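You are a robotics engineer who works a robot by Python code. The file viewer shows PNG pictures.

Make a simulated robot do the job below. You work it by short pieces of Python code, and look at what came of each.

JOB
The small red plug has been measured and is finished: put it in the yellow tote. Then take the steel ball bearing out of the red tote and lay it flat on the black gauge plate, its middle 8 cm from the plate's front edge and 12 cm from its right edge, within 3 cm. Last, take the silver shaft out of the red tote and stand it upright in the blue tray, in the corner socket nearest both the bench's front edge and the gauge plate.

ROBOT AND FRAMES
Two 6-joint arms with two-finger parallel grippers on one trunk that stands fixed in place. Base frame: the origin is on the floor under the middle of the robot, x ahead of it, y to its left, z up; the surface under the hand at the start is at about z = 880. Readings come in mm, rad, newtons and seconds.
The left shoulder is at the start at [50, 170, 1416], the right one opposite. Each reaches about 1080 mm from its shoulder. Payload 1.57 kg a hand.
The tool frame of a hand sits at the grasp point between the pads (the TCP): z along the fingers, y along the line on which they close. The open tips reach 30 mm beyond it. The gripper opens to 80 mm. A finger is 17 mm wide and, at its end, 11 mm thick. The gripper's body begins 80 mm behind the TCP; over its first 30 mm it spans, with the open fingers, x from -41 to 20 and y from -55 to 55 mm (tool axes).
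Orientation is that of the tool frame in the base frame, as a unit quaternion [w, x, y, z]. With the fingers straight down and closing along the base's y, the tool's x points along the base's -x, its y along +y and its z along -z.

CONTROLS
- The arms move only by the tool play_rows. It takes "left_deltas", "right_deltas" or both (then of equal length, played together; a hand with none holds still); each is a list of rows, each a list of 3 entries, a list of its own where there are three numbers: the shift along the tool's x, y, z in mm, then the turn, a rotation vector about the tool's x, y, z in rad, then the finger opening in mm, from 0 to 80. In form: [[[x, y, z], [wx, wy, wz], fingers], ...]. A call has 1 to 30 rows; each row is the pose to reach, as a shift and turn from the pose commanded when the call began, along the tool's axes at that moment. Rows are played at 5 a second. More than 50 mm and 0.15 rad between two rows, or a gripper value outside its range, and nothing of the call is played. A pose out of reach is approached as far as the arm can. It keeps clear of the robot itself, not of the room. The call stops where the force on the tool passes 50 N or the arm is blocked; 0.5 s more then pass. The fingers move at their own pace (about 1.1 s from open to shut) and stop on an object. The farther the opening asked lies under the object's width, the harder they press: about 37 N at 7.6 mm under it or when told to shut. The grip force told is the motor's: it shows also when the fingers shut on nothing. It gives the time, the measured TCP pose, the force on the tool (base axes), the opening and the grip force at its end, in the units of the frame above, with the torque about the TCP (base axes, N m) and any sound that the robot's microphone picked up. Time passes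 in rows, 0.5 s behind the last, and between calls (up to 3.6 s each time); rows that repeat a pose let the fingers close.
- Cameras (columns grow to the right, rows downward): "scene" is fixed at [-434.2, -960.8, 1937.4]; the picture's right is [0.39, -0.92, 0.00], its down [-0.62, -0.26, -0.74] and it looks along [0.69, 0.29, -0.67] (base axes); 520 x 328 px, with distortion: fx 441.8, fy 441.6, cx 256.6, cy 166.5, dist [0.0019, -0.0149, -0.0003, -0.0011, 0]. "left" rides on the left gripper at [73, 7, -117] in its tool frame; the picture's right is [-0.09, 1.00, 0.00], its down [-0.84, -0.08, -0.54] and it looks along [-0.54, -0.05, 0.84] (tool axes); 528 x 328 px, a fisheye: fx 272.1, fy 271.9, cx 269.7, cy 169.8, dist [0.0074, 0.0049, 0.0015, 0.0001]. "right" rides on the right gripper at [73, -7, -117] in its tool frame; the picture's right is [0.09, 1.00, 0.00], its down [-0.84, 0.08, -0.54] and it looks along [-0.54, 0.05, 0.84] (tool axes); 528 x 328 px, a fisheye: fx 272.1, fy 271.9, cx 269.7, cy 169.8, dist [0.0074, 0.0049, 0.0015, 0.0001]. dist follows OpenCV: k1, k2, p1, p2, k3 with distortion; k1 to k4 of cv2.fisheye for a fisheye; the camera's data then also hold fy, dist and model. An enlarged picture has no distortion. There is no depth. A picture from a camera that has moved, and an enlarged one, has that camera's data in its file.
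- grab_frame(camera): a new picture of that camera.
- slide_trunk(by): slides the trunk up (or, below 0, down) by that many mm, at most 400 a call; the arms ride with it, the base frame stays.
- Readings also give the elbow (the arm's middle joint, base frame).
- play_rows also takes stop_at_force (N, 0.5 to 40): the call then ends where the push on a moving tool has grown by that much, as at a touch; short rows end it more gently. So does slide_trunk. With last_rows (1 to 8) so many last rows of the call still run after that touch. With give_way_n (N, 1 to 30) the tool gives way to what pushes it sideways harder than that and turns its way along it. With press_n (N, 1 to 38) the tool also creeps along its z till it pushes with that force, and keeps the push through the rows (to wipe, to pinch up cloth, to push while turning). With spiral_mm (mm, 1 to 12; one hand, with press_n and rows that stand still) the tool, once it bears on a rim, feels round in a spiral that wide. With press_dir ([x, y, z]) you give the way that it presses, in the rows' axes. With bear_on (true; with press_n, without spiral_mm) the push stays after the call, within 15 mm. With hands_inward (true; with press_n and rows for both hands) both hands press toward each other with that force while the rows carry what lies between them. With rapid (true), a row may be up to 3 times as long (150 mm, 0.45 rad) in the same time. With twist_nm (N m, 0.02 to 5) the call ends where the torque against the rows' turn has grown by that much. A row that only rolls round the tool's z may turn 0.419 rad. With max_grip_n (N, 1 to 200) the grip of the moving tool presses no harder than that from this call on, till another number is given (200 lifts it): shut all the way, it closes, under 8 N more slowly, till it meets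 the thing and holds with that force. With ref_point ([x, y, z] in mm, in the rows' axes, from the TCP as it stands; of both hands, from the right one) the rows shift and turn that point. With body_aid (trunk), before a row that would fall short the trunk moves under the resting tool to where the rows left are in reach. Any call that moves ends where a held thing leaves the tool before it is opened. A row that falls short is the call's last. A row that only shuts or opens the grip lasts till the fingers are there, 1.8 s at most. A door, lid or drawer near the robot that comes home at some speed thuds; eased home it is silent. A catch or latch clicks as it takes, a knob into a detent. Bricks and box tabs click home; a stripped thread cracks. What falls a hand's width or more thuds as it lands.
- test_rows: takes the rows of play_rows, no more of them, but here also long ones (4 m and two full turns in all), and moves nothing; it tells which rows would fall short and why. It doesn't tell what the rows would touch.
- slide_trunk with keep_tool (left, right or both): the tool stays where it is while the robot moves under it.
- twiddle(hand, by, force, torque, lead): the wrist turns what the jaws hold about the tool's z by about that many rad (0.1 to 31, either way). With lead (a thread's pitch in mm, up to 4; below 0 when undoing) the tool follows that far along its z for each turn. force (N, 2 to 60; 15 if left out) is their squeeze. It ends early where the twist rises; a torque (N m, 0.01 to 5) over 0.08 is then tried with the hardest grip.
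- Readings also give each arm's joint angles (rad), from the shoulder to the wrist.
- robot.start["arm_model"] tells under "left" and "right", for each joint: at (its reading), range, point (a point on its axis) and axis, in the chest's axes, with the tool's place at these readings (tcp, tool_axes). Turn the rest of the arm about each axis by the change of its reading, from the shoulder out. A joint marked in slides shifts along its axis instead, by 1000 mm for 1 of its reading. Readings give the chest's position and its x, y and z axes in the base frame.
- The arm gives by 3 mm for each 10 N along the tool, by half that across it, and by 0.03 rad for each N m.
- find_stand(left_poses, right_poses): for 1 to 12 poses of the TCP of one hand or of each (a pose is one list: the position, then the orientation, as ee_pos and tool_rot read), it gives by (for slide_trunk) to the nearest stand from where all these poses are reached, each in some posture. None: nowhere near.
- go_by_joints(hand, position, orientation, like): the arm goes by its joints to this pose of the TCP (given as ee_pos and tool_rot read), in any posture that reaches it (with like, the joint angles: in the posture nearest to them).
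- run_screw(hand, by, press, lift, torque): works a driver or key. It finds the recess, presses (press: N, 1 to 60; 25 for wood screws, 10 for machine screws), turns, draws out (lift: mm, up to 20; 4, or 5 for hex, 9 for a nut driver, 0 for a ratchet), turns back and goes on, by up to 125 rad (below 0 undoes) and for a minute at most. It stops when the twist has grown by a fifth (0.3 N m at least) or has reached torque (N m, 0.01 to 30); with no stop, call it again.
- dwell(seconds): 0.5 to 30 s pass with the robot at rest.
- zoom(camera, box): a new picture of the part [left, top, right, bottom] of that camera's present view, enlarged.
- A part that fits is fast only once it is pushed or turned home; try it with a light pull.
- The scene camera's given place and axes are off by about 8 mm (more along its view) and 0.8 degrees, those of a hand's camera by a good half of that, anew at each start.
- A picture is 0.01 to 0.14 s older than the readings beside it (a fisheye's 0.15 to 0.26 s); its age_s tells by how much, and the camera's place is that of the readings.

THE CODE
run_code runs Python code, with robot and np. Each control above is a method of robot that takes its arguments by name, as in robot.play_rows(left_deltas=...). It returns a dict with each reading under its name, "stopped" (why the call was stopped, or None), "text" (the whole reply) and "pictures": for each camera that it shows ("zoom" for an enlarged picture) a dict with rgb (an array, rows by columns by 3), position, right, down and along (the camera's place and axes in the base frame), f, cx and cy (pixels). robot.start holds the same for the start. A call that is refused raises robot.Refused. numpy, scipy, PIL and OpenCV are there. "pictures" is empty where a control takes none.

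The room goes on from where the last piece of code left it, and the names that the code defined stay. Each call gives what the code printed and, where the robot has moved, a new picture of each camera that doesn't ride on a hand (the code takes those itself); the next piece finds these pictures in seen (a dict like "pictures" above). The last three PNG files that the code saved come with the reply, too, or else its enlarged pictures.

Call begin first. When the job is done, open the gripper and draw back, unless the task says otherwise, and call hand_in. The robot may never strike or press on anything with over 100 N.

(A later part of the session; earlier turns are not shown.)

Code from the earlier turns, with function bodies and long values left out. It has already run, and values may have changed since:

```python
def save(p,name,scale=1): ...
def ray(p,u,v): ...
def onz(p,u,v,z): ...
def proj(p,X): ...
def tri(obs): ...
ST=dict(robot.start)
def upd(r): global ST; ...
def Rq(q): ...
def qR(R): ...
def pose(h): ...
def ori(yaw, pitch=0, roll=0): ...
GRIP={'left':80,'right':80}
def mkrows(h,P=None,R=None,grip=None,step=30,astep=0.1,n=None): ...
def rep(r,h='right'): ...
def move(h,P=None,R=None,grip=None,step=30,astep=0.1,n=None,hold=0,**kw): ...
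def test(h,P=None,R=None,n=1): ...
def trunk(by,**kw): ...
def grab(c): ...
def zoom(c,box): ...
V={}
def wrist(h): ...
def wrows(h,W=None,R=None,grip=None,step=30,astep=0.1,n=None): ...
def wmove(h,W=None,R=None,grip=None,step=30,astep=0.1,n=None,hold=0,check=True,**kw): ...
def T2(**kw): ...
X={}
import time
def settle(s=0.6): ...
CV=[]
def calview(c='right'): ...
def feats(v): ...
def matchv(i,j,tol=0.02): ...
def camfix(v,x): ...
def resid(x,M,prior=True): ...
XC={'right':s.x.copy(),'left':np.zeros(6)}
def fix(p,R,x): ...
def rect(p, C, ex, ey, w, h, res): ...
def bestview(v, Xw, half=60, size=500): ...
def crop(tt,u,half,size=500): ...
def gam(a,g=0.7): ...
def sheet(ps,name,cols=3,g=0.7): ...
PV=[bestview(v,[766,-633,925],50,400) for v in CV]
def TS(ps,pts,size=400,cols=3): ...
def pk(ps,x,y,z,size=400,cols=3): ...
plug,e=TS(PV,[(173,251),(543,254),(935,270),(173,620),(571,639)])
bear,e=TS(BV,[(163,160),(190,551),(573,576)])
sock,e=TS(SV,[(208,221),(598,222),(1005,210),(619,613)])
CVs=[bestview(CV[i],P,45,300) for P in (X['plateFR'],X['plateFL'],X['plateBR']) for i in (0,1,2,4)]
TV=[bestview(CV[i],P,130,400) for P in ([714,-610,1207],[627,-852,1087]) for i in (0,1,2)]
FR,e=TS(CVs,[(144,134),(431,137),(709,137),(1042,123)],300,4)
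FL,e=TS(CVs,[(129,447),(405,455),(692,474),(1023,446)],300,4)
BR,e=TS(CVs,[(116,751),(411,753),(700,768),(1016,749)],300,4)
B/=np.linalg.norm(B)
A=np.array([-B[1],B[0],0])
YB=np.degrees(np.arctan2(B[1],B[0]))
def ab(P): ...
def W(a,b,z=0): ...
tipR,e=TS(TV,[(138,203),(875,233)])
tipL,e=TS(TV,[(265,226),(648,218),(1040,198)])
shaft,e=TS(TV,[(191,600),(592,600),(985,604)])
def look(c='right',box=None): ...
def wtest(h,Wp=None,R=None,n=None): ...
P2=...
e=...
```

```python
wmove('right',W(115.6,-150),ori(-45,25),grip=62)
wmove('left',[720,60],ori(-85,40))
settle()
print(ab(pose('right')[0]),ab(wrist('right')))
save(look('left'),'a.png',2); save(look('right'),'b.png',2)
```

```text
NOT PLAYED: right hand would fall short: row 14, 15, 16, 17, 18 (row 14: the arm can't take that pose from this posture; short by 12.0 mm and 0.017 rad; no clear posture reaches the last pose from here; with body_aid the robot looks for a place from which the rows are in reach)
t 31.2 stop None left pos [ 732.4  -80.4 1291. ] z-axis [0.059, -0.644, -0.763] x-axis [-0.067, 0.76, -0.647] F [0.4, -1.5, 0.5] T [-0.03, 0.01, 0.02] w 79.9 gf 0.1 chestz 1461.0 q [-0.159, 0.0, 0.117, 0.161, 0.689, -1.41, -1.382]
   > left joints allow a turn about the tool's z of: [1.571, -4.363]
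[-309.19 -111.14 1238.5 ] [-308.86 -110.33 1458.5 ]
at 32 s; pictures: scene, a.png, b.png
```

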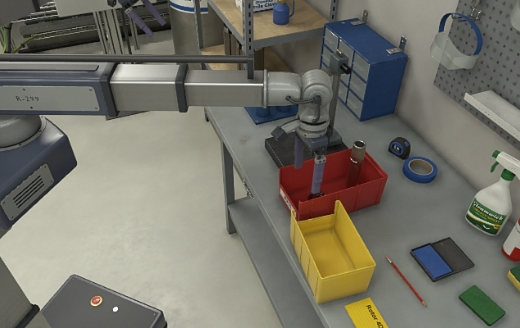

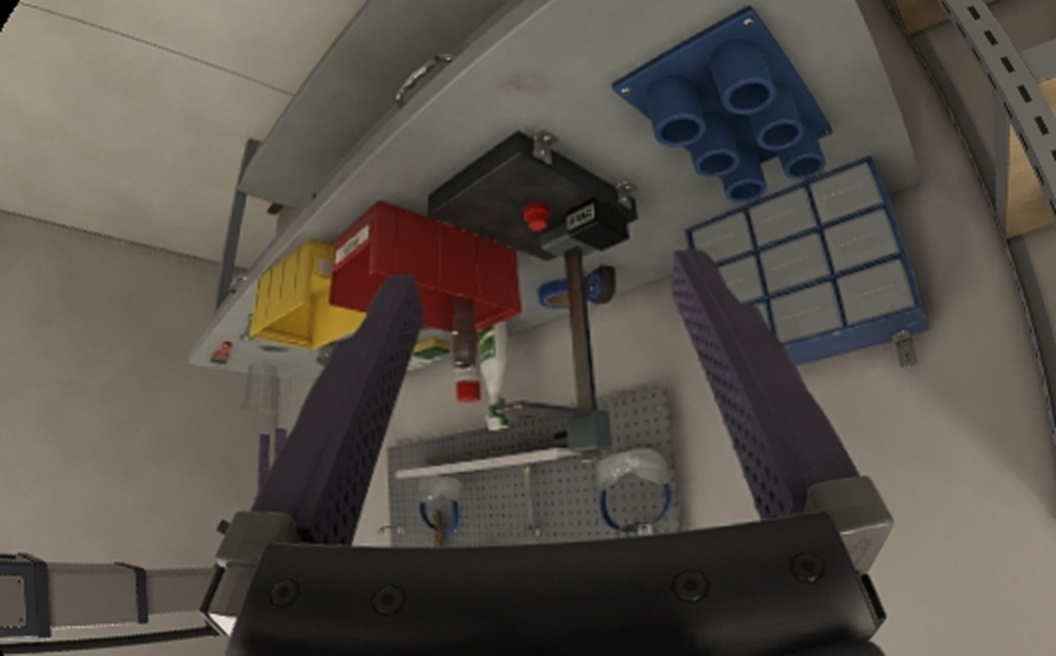

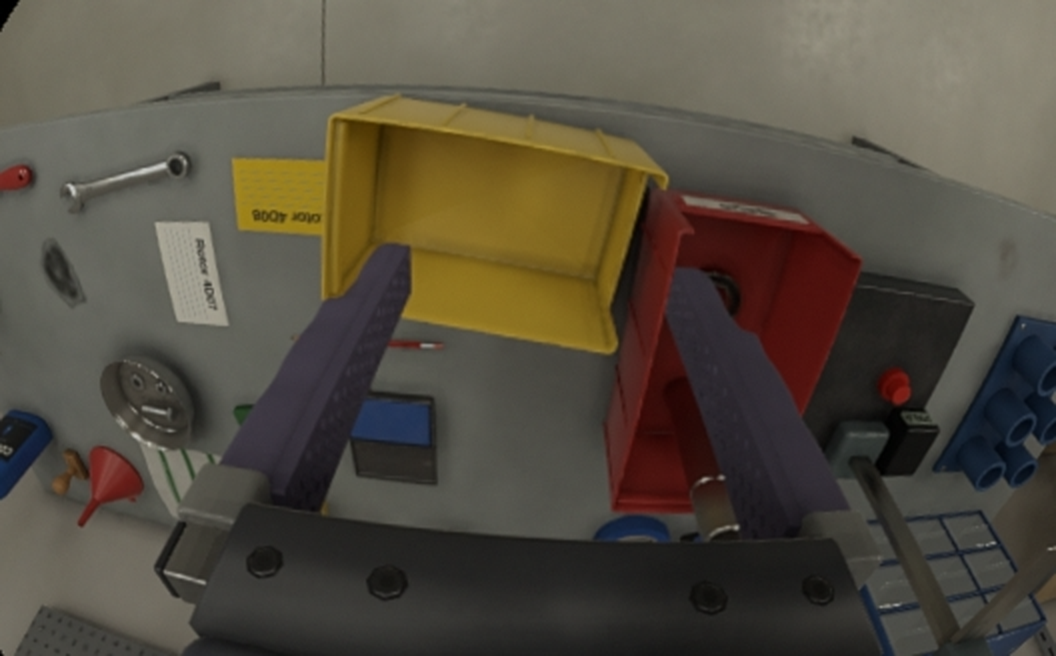

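```python
for dz in (-8,-4,-2,-1,1,2,4,8):
    print(dz,robot.test_rows(right_deltas=[[[0,0,dz],[0,0,0],80]])['text'][:170])
def addz(h,rows,dz):
    R0=pose(h)[1]; n=len(rows)
    return [[(np.array(r[0])+R0.inv().apply([0,0,dz*(i+1)/n])).tolist(),r[1],r[2]] for i,r in enumerate(rows)]
rows=wrows('right',W(115.6,-150),ori(-45,25))
for dz in (-4,-3,-2,-1,0,1,2,3,4):
    print(dz,robot.test_rows(right_deltas=addz('right',rows,dz))['text'][:170])
print(ST['right_tool_rot'],ST['right_joint angles'])
```

```text
-8 right hand would fall short: row 1 (row 1: the arm can't take that pose from this posture; short by 9.0 mm and 0.0 rad; no clear posture reaches the last pose from here; 
-4 right hand would fall short: row 1 (row 1: the arm can't take that pose from this posture; short by 5.0 mm and 0.0 rad; no clear posture reaches the last pose from here; 
-2 every row is in reach
-1 every row is in reach
1 every row is in reach
2 every row is in reach
4 right hand would fall short: row 1 (row 1: the arm can't take that pose from this posture; short by 3.0 mm and 0.0 rad; no clear posture reaches the last pose from here; 
8 right hand would fall short: row 1 (row 1: the arm can't take that pose from this posture; short by 7.0 mm and 0.0 rad; no clear posture reaches the last pose from here; 
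-4 every row is in reach
-3 every row is in reach
-2 every row is in reach
-1 right hand would fall short: row 16 (row 16: the arm can't take that pose from this posture; short by 13.0 mm and 0.017 rad; another posture of the arm reaches the last p
0 right hand would fall short: row 14, 15, 16, 17, 18 (row 14: the arm can't take that pose from this posture; short by 24.0 mm and 0.017 rad; no clear posture reaches the 
1 right hand would fall short: row 13, 14, 15, 16, 17, 18 (row 13: the arm can't take that pose from this posture; short by 24.0 mm and 0.017 rad; no clear posture reaches 
2 right hand would fall short: row 11, 12, 13, 14, 15, 16, 17, 18 (row 11: the arm can't take that pose from this posture; short by 24.0 mm and 0.017 rad; no clear posture 
3 right hand would fall short: row 8, 10, 11, 12, 13, 14, 15, 16, 17, 18 (row 8: the arm can't take that pose from this posture; short by 24.0 mm and 0.017 rad; no clear po
4 right hand would fall short: row 7, 8, 9, 10, 11, 12, 13, 14, 15, 16, 17, 18 (row 7: the arm can't take that pose from this posture; short by 13.0 mm and 0.017 rad; no cl
[-0.002, 0.382, 0.924, 0.0] [1.183, 0.0, 0.12, 0.136, -0.002, -1.571, -0.4]
at 32 s; pictures: scene
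```

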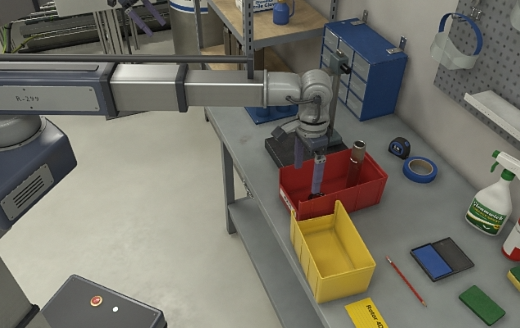

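```python
def okrows(h,rows): return 'every row is in reach' in robot.test_rows(**{h+'_deltas':rows})['text']
def zcenter(h,rows):
    f=lambda dz: okrows(h,addz(h,rows,dz))
    for d0 in (0,-2,2,-4,4,-6,6):
        if f(d0): break
    else: return None
    ed=[]
    for sg in (-1,1):
        lo,hi=d0,d0+sg*7
        for i in range(3):
            m=(lo+hi)/2
            if f(m): lo=m
            else: hi=m
        ed.append((lo+hi)/2)
    return (ed[0]+ed[1])/2,ed
def wmove(h,Wp=None,R=None,grip=None,step=30,astep=0.1,n=None,hold=0,**kw):
    rows=wrows(h,Wp,R,grip,step,astep,n)
    zc=zcenter(h,rows)
    if zc is None: print('NOT PLAYED:',robot.test_rows(**{h+'_deltas':rows})['text']); return None
    rows=addz(h,rows,zc[0]); rows+=[rows[-1]]*hold
    assert len(rows)<=30,len(rows)
    r=upd(robot.play_rows(**{h+'_deltas':rows},**kw))
    if grip is not None: GRIP[h]=grip
    print('dz',zc); rep(r,h); return r
def rep(r,h='right'):
    p,R=pose(h); z=R.apply([0,0,1]); y=R.apply([0,1,0])
    print('t',r.get('t'),'stop',r.get('stopped'),h,'tcp(ab)',ab(p).round(1),'tip',ab(p+30*z).round(1),'wrist',ab(wrist(h)).round(1),'pitch %.1f yaw %.1f ytilt %.1f'%(np.degrees(np.arccos(min(1,-z[2]))),np.degrees(np.arctan2(-y[0],y[1])),np.degrees(np.arcsin(y[2]))),'F',ST[h+'_ft_force'],'T',ST[h+'_wrist_torque'],'w',ST[h+'_grip_width'],'gf',ST[h+'_gripper_force'])
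    for ln in r['text'].split('\n'):
        if not any(ln.startswith(k) for k in('t:','left_','right_','chest','trunk travel')) and 'joints allow' not in ln: print('   >',ln)
t0=time.time()
wmove('right',W(115.6,-150),ori(-45,25),grip=62)
print(time.time()-t0)
settle()
save(look('left'),'a.png',2); save(look('right'),'b.png',2)
```

```text
dz (-3.3125, [-5.9375, -0.6875])
t 35.9 stop None right tcp(ab) [ 114.5  -54.  1260.4] tip [ 114.4  -41.2 1233.3] wrist [ 114.9 -147.9 1459.3] pitch 25.3 yaw -45.3 ytilt 0.0 F [1.1, -0.4, 0.2] T [0.01, -0.01, 0.02] w 62.0 gf 0.0
6.688174247741699
at 37 s; pictures: scene, a.png, b.png
```

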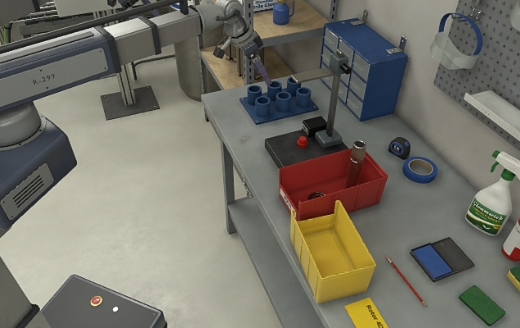

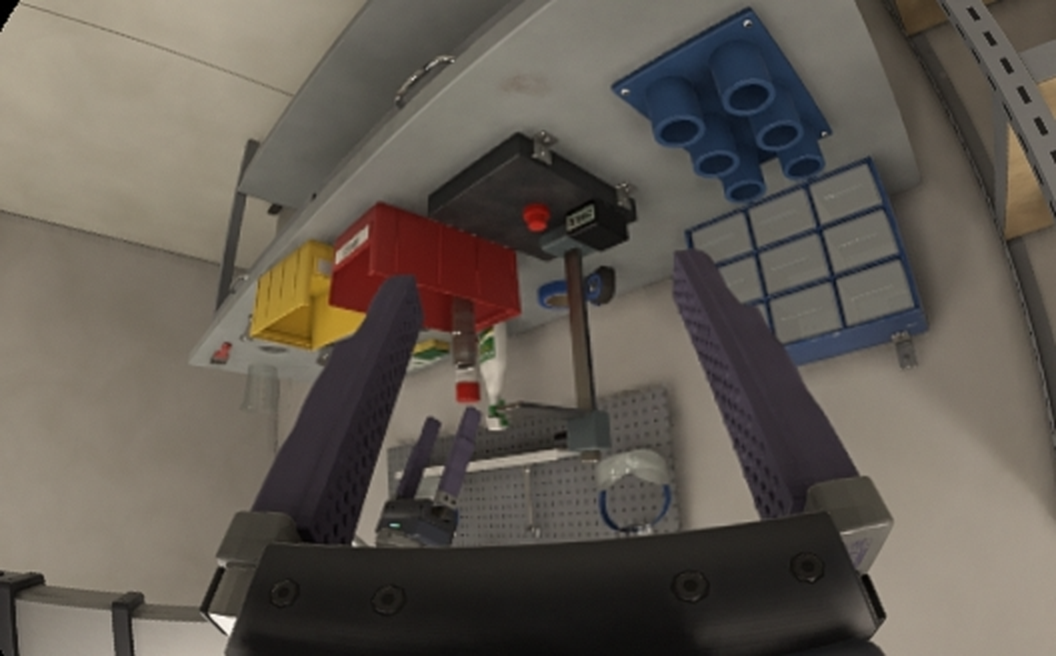

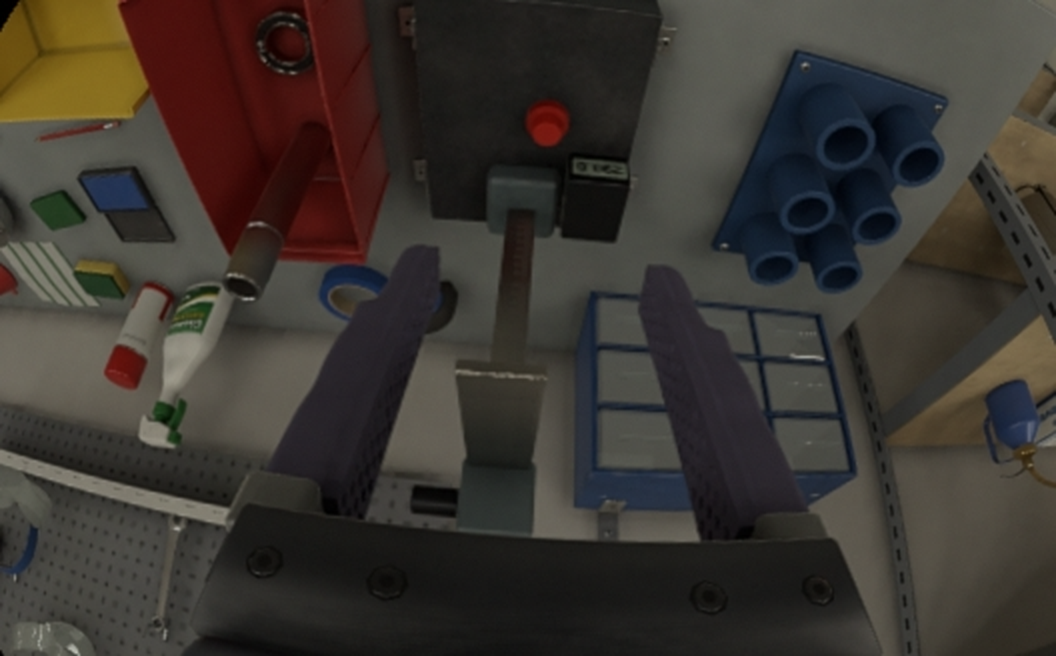

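```python
def tip(h='right'):
    p,R=pose(h); return p+R.apply([0,0,30])
trunk(950-tip()[2])
wmove('right',W(115.6,-70),ori(-45,25))
settle()
V['g']=look('right'); V['gz']=look('right',[200,90,340,230])
save(look('left'),'a.png',2); save(V['gz'],'b.png',2); save(zoom('scene',[220,40,400,200]),'z.png',2)
```

```text
t 40.1 stop None right tcp(ab) [113.9 -55.  977.1] tip [113.9 -42.2 949.9] wrist [ 114.1 -148.3 1176.3] pitch 25.1 yaw -45.3 ytilt 0.1 F [-0.1, 0.2, 0.8] T [0.02, 0.06, -0.02] w 62.0 gf 0.1
dz (0.0, [-3.0625, 3.0625])
t 41.2 stop None right tcp(ab) [116.5  22.2 977.9] tip [116.6  34.9 950.7] wrist [ 115.8  -71.  1177.2] pitch 25.1 yaw -44.7 ytilt 0.1 F [0.0, -0.3, 0.4] T [-0.01, 0.0, 0.02] w 62.0 gf 0.1
at 42 s; pictures: scene, a.png, b.png, z.png
```

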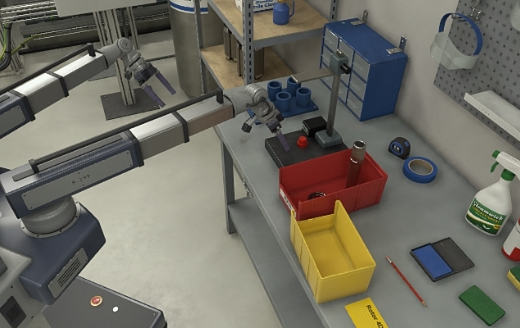

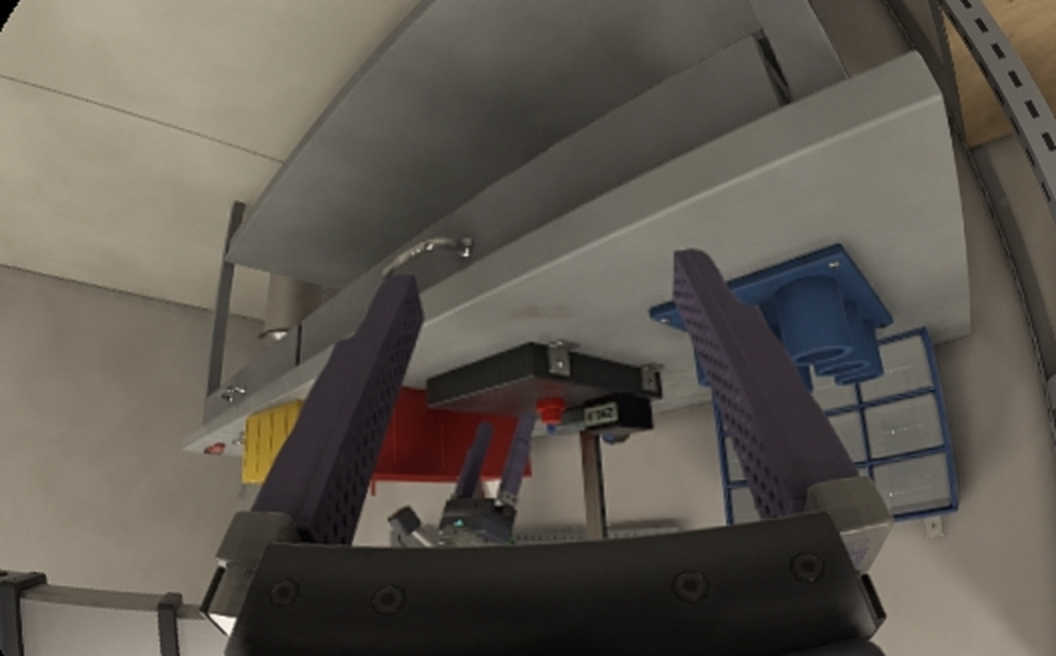

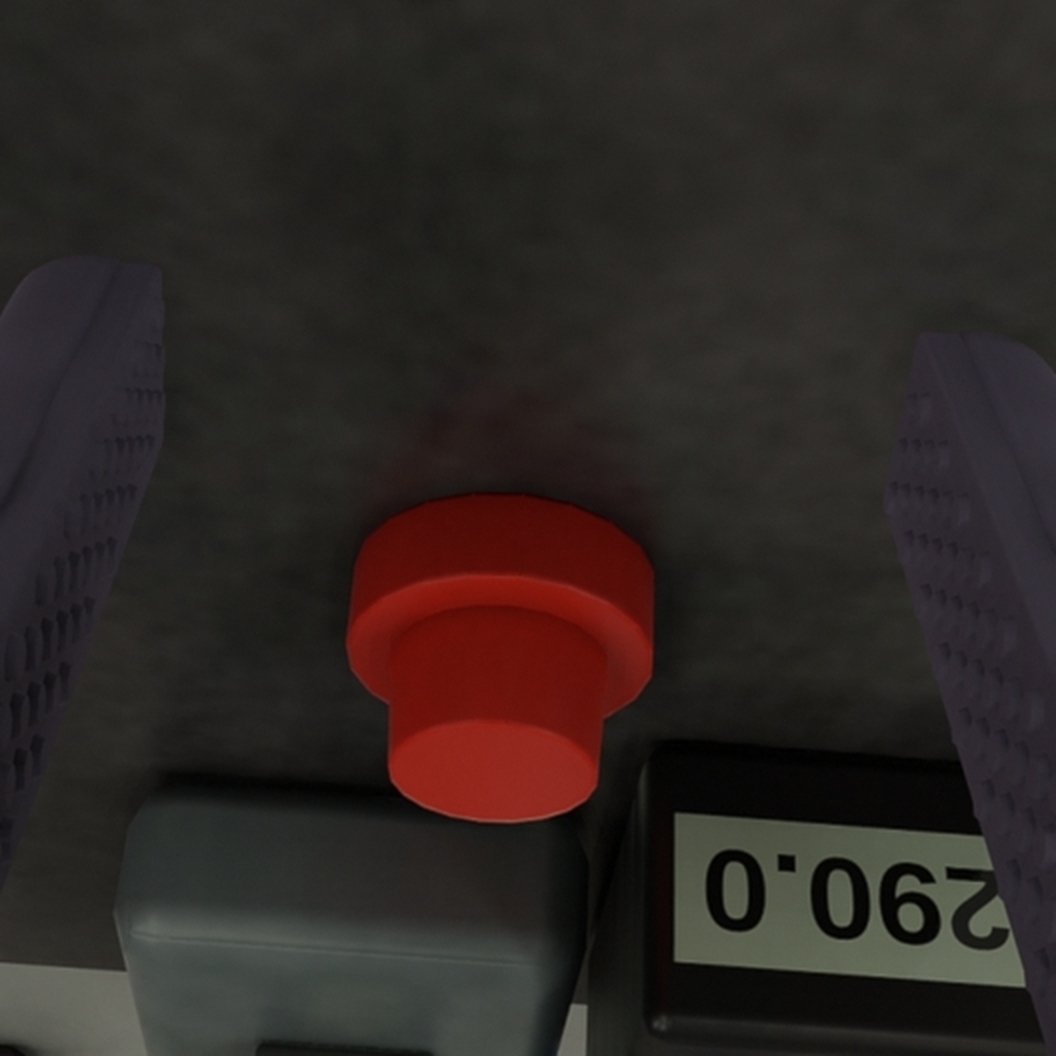

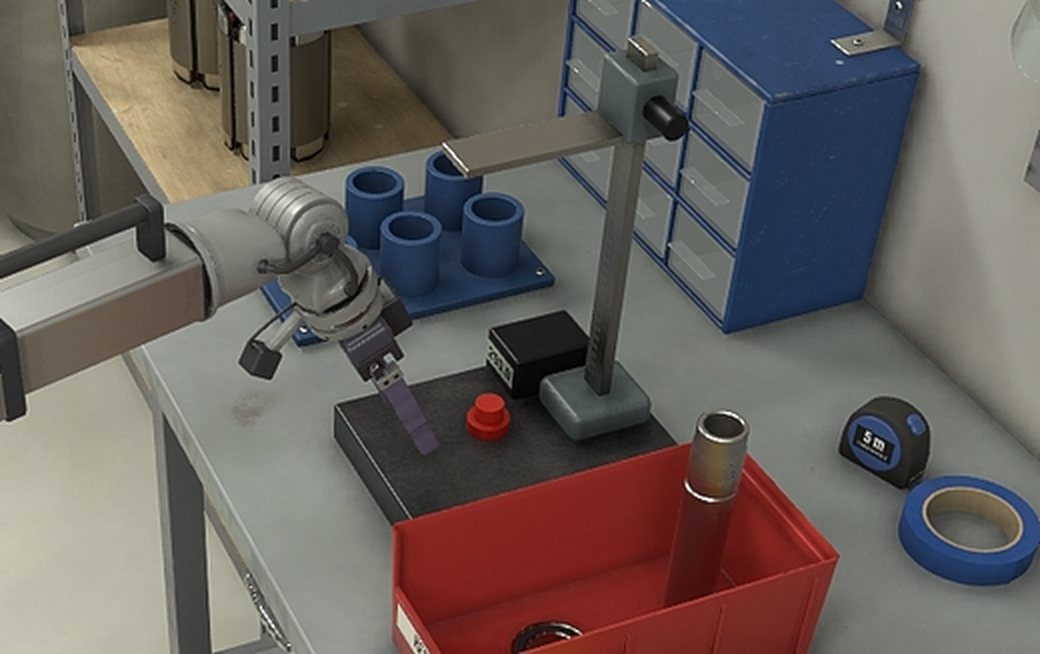

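```python
obs=[(PV[int(y//400)*3+int(x//400)],x%400,y%400) for x,y in [(173,251),(543,254),(935,270),(173,620),(571,639)]]
pl,e=tri(obs+[(V['gz'],494/2-.25,772/2-.25)]*3); print(ab(pl),e)
print('flange bottom front',ab(onz(V['gz'],503/2,492/2,917.5)))
trunk(-20)
r=trunk(-16,stop_at_force=3)
```

```text
[115.98 113.39 943.67] [0.9, 1.1, 1.6, 0.4, 1.7, 0.5, 0.5, 0.5]
flange bottom front [114.49  91.14 917.5 ]
t 42.8 stop None right tcp(ab) [115.6  21.2 956.7] tip [115.7  33.9 929.5] wrist [ 114.9  -72.  1156. ] pitch 25.1 yaw -44.7 ytilt 0.1 F [-0.1, 1.2, -0.9] T [-0.03, -0.01, 0.01] w 62.0 gf 0.0
t 44.1 stop the force on the tool changed by as much as was asked; the commanded pose is now the measured one right tcp(ab) [115.4  22.  950.7] tip [115.5  34.7 923.5] wrist [ 115.2  -71.4 1149.9] pitch 25.1 yaw -44.8 ytilt -0.0 F [0.1, -1.3, 3.4] T [-0.08, -0.01, 0.0] w 62.0 gf 0.1
   > stopped: the force on the tool changed by as much as was asked; the commanded pose is now the measured one
at 44 s; pictures: scene
```

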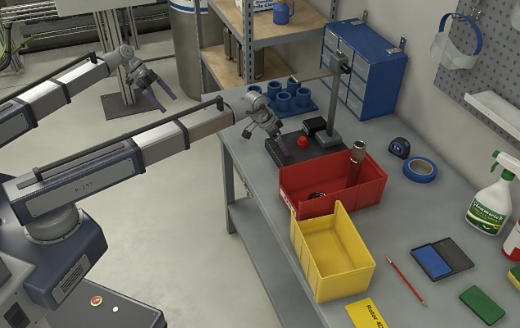

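```python
def tipto(a,b,R=None,h='right',**kw):
    R=pose(h)[1] if R is None else R
    return wmove(h,W(a,b)-250*R.apply([0,0,1]),R,**kw)
trunk(3.5)
tipto(115.8,113,ori(-45,25),step=10,stop_at_force=4)
settle()
V['h']=look('right',[170,70,370,270]); save(V['h'],'b.png',2); save(zoom('scene',[240,50,400,190]),'z.png',2); save(zoom('left',[220,150,340,270]),'a.png',2)
```

```text
t 44.8 stop None right tcp(ab) [114.9  22.8 954. ] tip [115.1  35.4 926.8] wrist [ 113.8  -70.3 1153.3] pitch 25.0 yaw -44.6 ytilt 0.2 F [-0.7, 0.3, 1.1] T [0.02, 0.02, -0.02] w 62.0 gf 0.1
dz (0.0, [-3.0625, 3.0625])
t 48.9 stop None right tcp(ab) [117.5 101.2 955.7] tip [117.5 113.8 928.5] wrist [ 117.5    8.7 1155.3] pitch 24.9 yaw -45.1 ytilt 0.1 F [-0.4, 0.2, -0.9] T [-0.03, -0.03, 0.03] w 62.0 gf 0.0
at 50 s; pictures: scene, b.png, z.png, a.png
```

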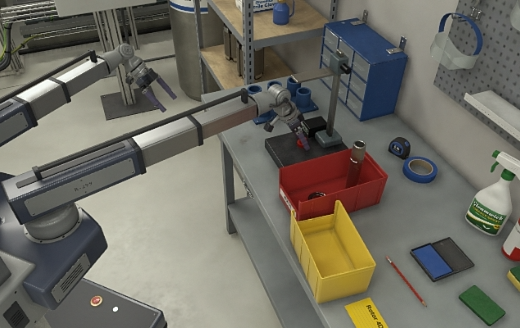

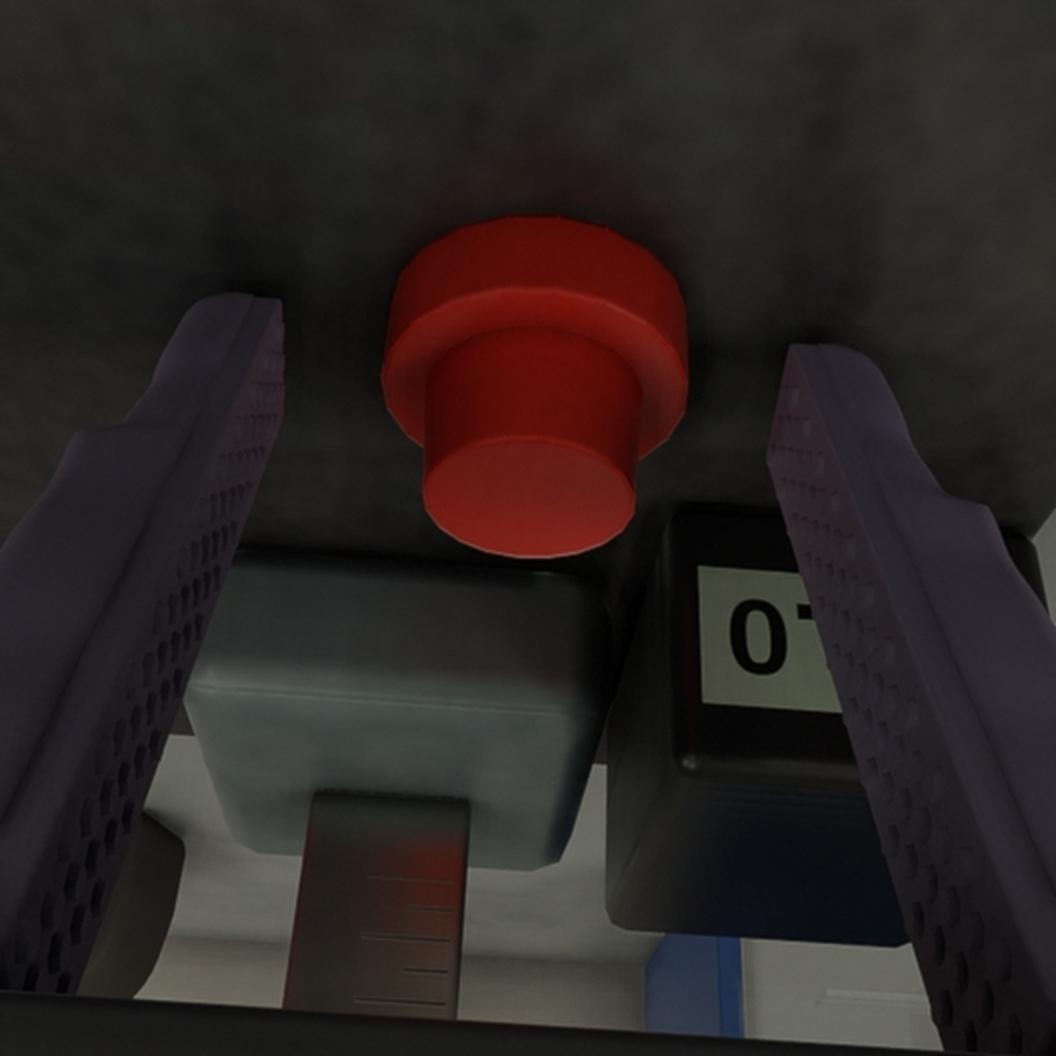

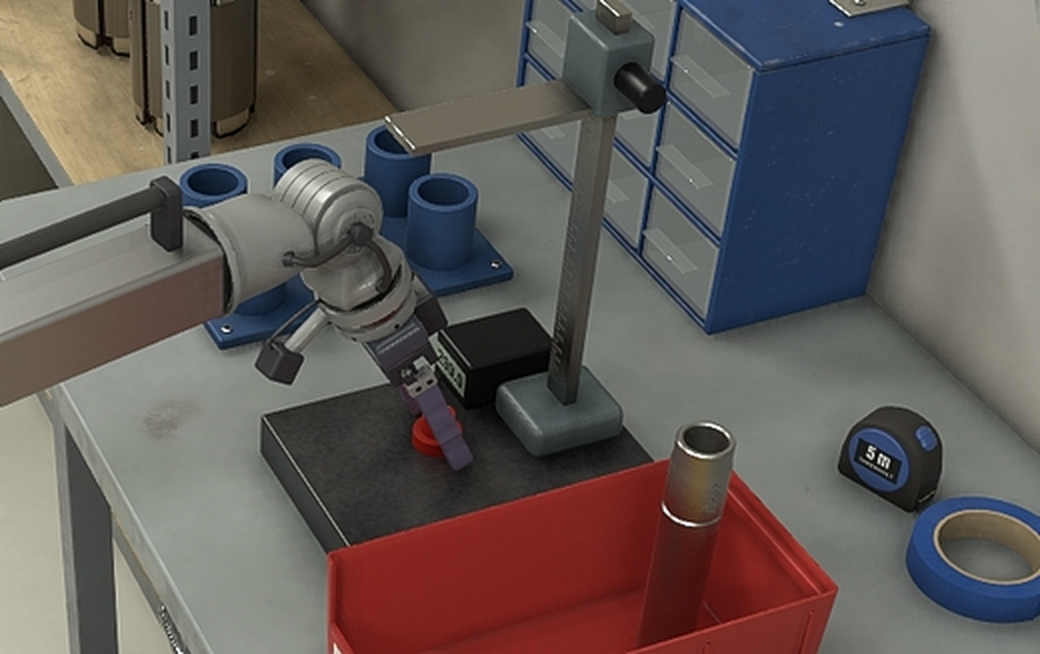

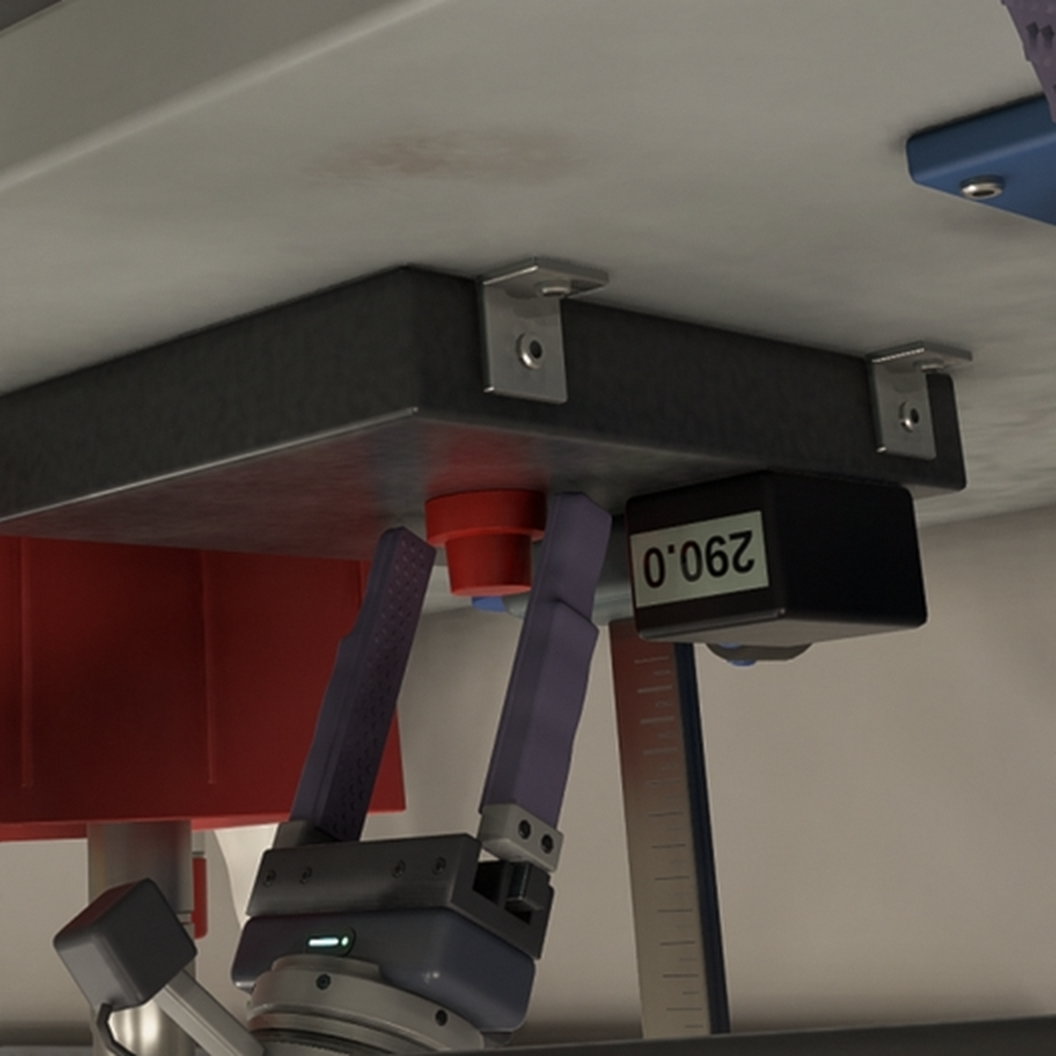

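```python
pl,e=tri(obs+[(V['gz'],494/2-.25,772/2-.25)]*3+[(V['h'],530/2-.25,497/2-.25)]*3); print(ab(pl),e)
print('flange bottom front',ab(onz(V['h'],535/2,217/2,919)), 'flange L/R',ab(onz(V['h'],382/2,378/2,931)),ab(onz(V['h'],689/2,386/2,931)))
def grip(w,h='right',n=2,**kw):
    r=upd(robot.play_rows(**{h+'_deltas':[[[0,0,0],[0,0,0],float(w)]]*n},**kw)); GRIP[h]=w; rep(r,h); return r
tipto(116.5,112,ori(-45,25))
trunk(925.5-tip()[2],stop_at_force=3)
grip(0,n=6,max_grip_n=20)
trunk(15)
settle()
V['h2']=look('right',[170,70,370,270]); save(V['h2'],'b.png',2); save(zoom('left',[220,150,340,270]),'a.png',2)
```

```text
[115.76 113.27 943.85] [0.9, 1.0, 1.4, 0.3, 1.9, 0.7, 0.7, 0.7, 0.5, 0.5, 0.5]
flange bottom front [113.27  92.14 919.  ] flange L/R [ 96.29 109.2  931.  ] [133.57 106.07 931.  ]
dz (-1.75, [-4.8125, 1.3125])
t 50.5 stop None right tcp(ab) [116.8  98.1 954. ] tip [116.8 110.8 926.8] wrist [ 117.1    5.  1153.4] pitch 25.0 yaw -45.2 ytilt 0.0 F [0.2, 0.3, 0.9] T [-0.01, 0.01, 0.04] w 62.0 gf 0.1
t 51.1 stop None right tcp(ab) [116.3 100.  953.2] tip [116.2 112.6 926. ] wrist [ 116.5    8.  1153. ] pitch 24.7 yaw -45.2 ytilt 0.1 F [-0.5, 0.8, -0.1] T [-0.03, 0.02, -0.02] w 62.0 gf 0.1
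t 53.6 stop None right tcp(ab) [115.9  99.7 953.6] tip [115.8 112.5 926.5] wrist [ 116.7    5.8 1152.6] pitch 25.3 yaw -44.6 ytilt -0.4 F [1.3, -0.2, 4.4] T [-0.01, -0.02, -0.02] w 36.5 gf 17.4
t 54.6 stop None right tcp(ab) [117.1  99.3 965.9] tip [117.  112.1 938.8] wrist [ 117.9    5.5 1164.9] pitch 25.3 yaw -44.6 ytilt -0.4 F [-0.3, -0.2, -0.8] T [0.0, -0.04, 0.01] w 36.5 gf 18.1
at 55 s; pictures: scene, b.png, a.png
```

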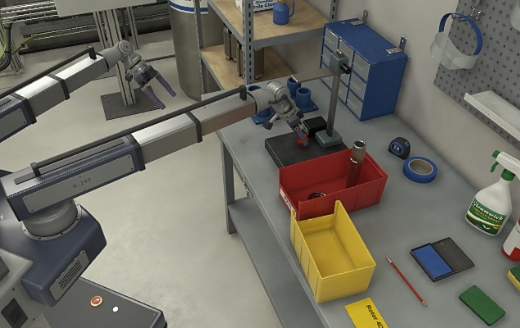

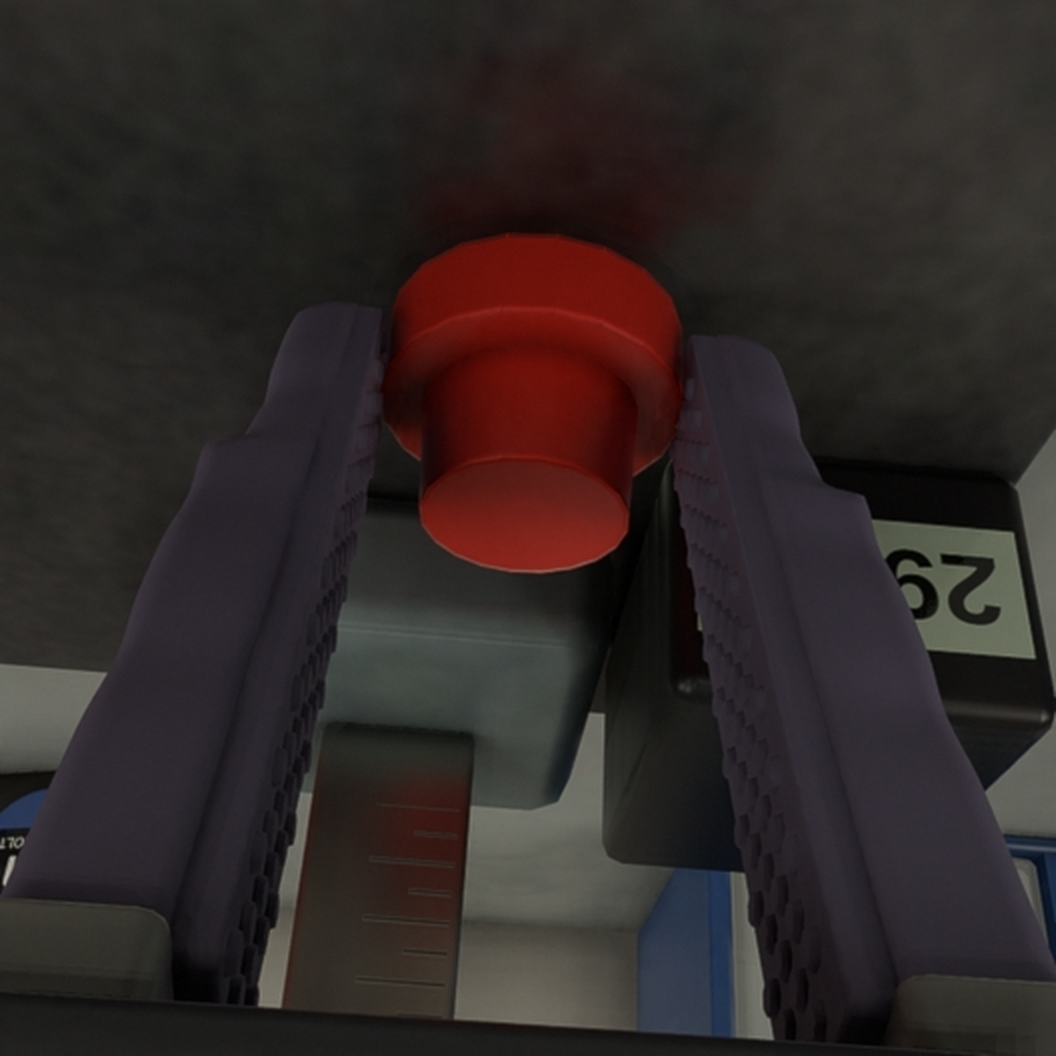

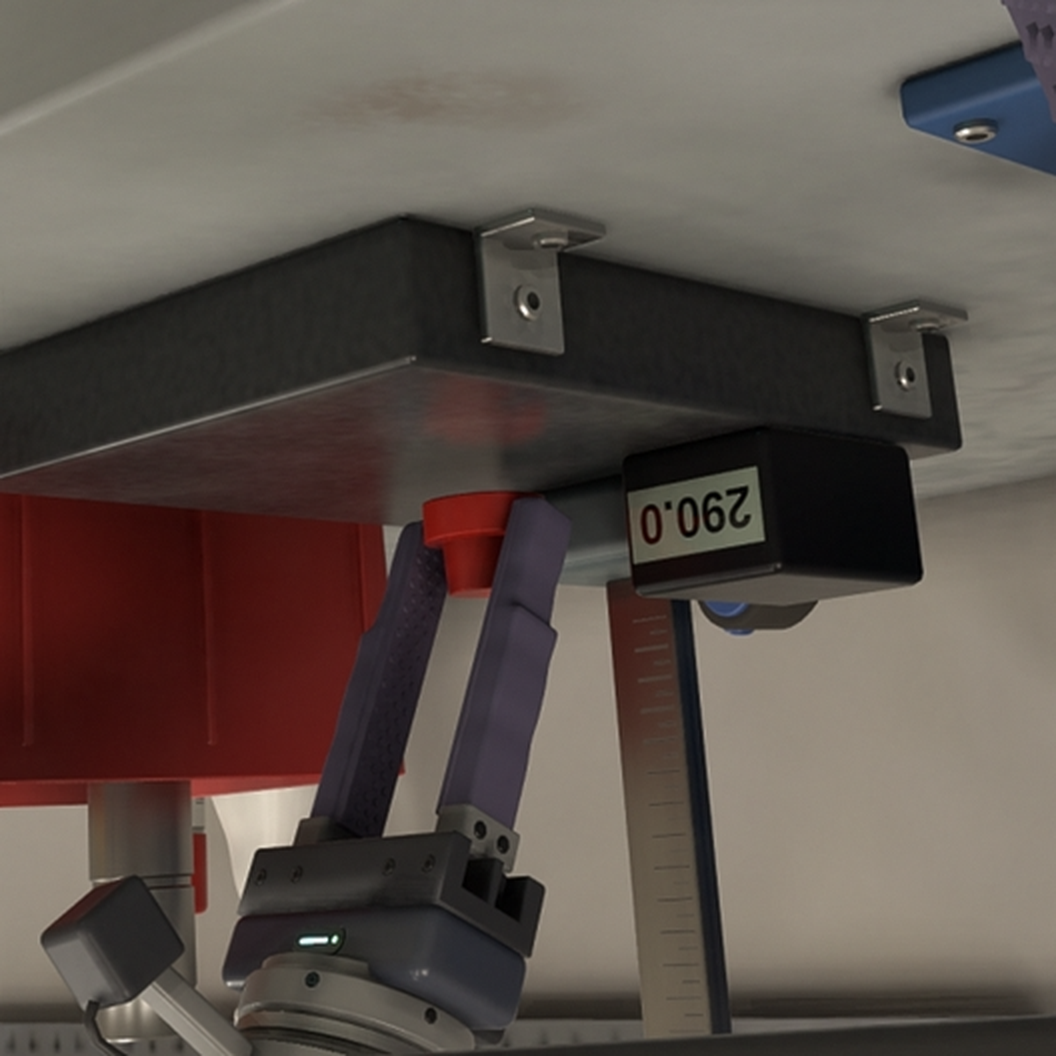

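```python
tipto(116,-20,ori(-45,25),step=20)
trunk(1070-tip()[2])
tipto(-200,-40,ori(-60,25),step=25)
tipto(-405,-42,ori(-140,25),step=25)
settle()
V['i']=look('right'); save(V['i'],'b.png',2); save(zoom('scene',[220,110,420,320]),'z.png',2)
```

```text
dz (0.4375, [-2.1875, 3.0625])
t 57.2 stop None right tcp(ab) [116.7 -34.2 967.1] tip [116.7 -21.6 939.9] wrist [ 116.1 -127.  1166.6] pitch 24.9 yaw -45.1 ytilt 0.2 F [-0.4, 0.0, -0.4] T [0.01, 0.0, 0.0] w 36.5 gf 17.5
t 59.2 stop None right tcp(ab) [ 116.   -32.5 1097. ] tip [ 116.   -19.8 1069.8] wrist [ 115.3 -125.7 1296.3] pitch 25.0 yaw -45.1 ytilt 0.3 F [0.6, 0.4, -1.3] T [-0.02, 0.01, -0.03] w 36.5 gf 17.4
dz (-0.875, [-3.0625, 1.3125])
t 62.3 stop None right tcp(ab) [-197.6  -53.5 1098.4] tip [-201.   -41.3 1071.2] wrist [-172.7 -142.9 1297.8] pitch 25.0 yaw -59.9 ytilt -0.3 F [0.1, 0.5, -1.0] T [0.0, -0.03, 0.02] w 36.5 gf 18.0
dz (0.4375, [-2.1875, 3.0625])
t 66.2 stop None right tcp(ab) [-391.5  -41.5 1097.7] tip [-404.   -42.8 1070.5] wrist [-299.9  -32.4 1297.5] pitch 24.7 yaw -140.2 ytilt -0.2 F [0.3, 0.0, 0.2] T [-0.03, 0.0, 0.03] w 36.5 gf 18.1
at 67 s; pictures: scene, b.png, z.png
```

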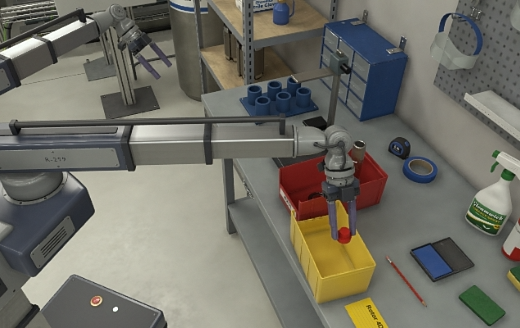

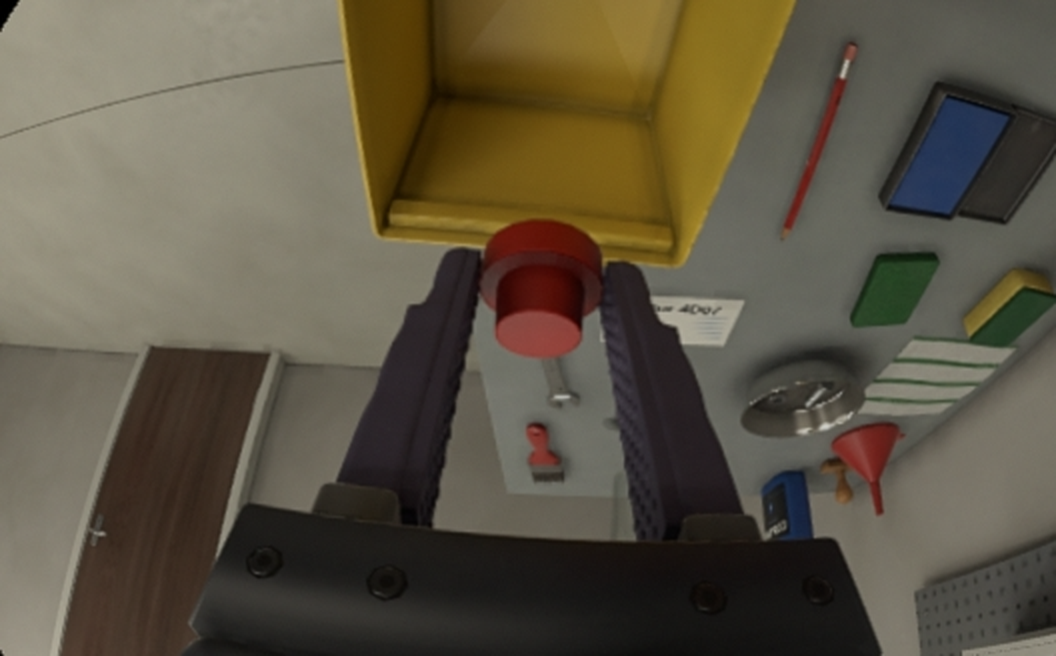

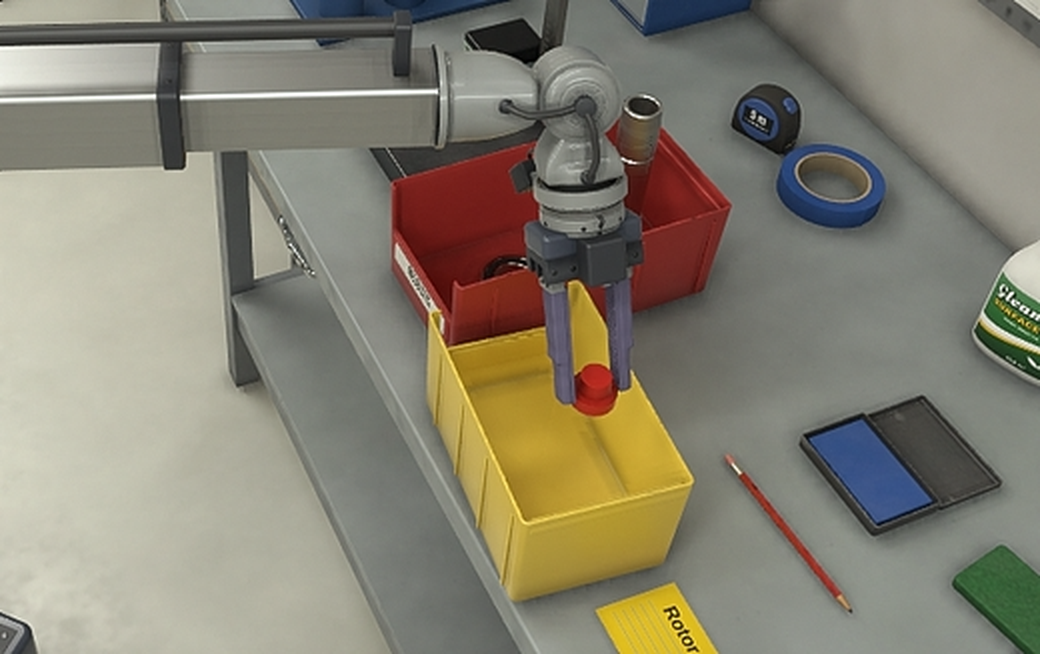

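```python
print('rim',ab(onz(V['i'],377/2,237/2,1000)),ab(onz(V['i'],684/2,266/2,1000)),ab(onz(V['i'],342/2,10/2,1000)),ab(onz(V['i'],792/2,10/2,1000)))
print('floor',ab(onz(V['i'],436/2,95/2,883)),ab(onz(V['i'],650/2,117/2,883)))
trunk(990-tip()[2])
trunk(925-tip()[2],stop_at_force=4)
settle()
save(look('right'),'b.png',2); save(zoom('scene',[270,160,400,310]),'z.png',2)
```

```text
rim [-459.4  -127.11 1000.  ] [-474.91   22.75 1000.  ] [-343.18 -114.27 1000.  ] [-339.08   37.34 1000.  ]
floor [-452.35 -117.92  883.  ] [-466.36   15.14  883.  ]
t 68.3 stop None right tcp(ab) [-390.1  -42.2 1016.8] tip [-402.6  -43.4  989.6] wrist [-298.5  -33.  1216.6] pitch 24.7 yaw -140.2 ytilt -0.2 F [-0.4, -0.2, -0.5] T [-0.02, 0.02, -0.01] w 36.5 gf 17.7
t 73.0 stop None right tcp(ab) [-391.2  -41.5  952.4] tip [-403.7  -42.7  925.2] wrist [-299.7  -32.3 1152.2] pitch 24.7 yaw -140.2 ytilt -0.2 F [0.7, 0.3, -0.8] T [-0.01, -0.02, -0.03] w 36.5 gf 16.8
at 74 s; pictures: scene, b.png, z.png
```

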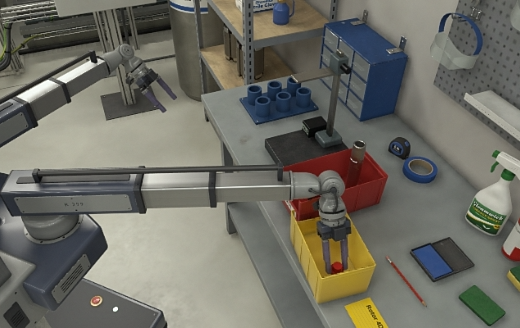

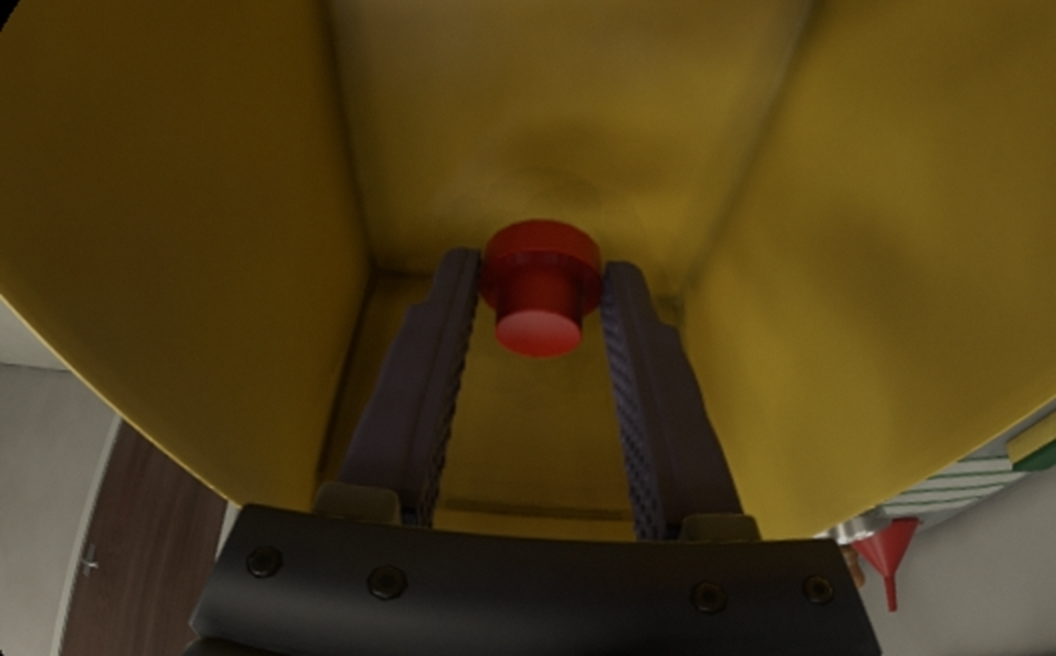

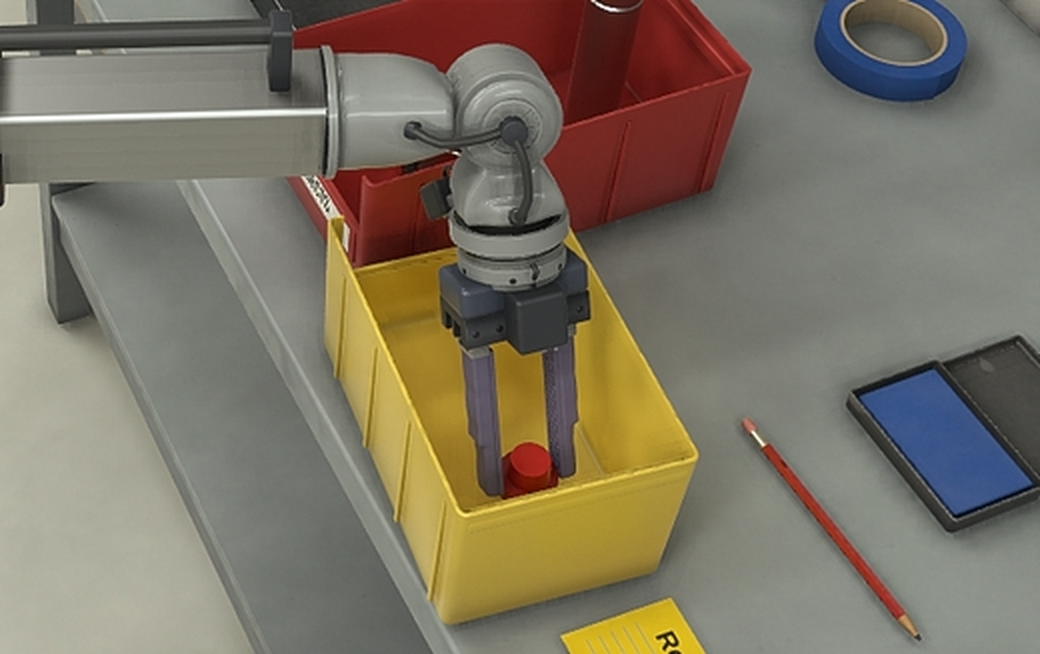

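```python
trunk(882-tip()[2],stop_at_force=3)
settle()
save(look('right'),'b.png',2); save(zoom('scene',[270,160,400,310]),'z.png',2)
```

```text
t 76.5 stop the force on the tool changed by as much as was asked; the commanded pose is now the measured one right tcp(ab) [-393.   -42.   918.1] tip [-405.5  -43.2  890.9] wrist [-301.4  -32.8 1117.9] pitch 24.7 yaw -140.2 ytilt -0.2 F [0.0, -0.9, 0.1] T [0.0, 0.0, 0.0] w 36.5 gf 17.2
   > stopped: the force on the tool changed by as much as was asked; the commanded pose is now the measured one
at 77 s; pictures: scene, b.png, z.png
```

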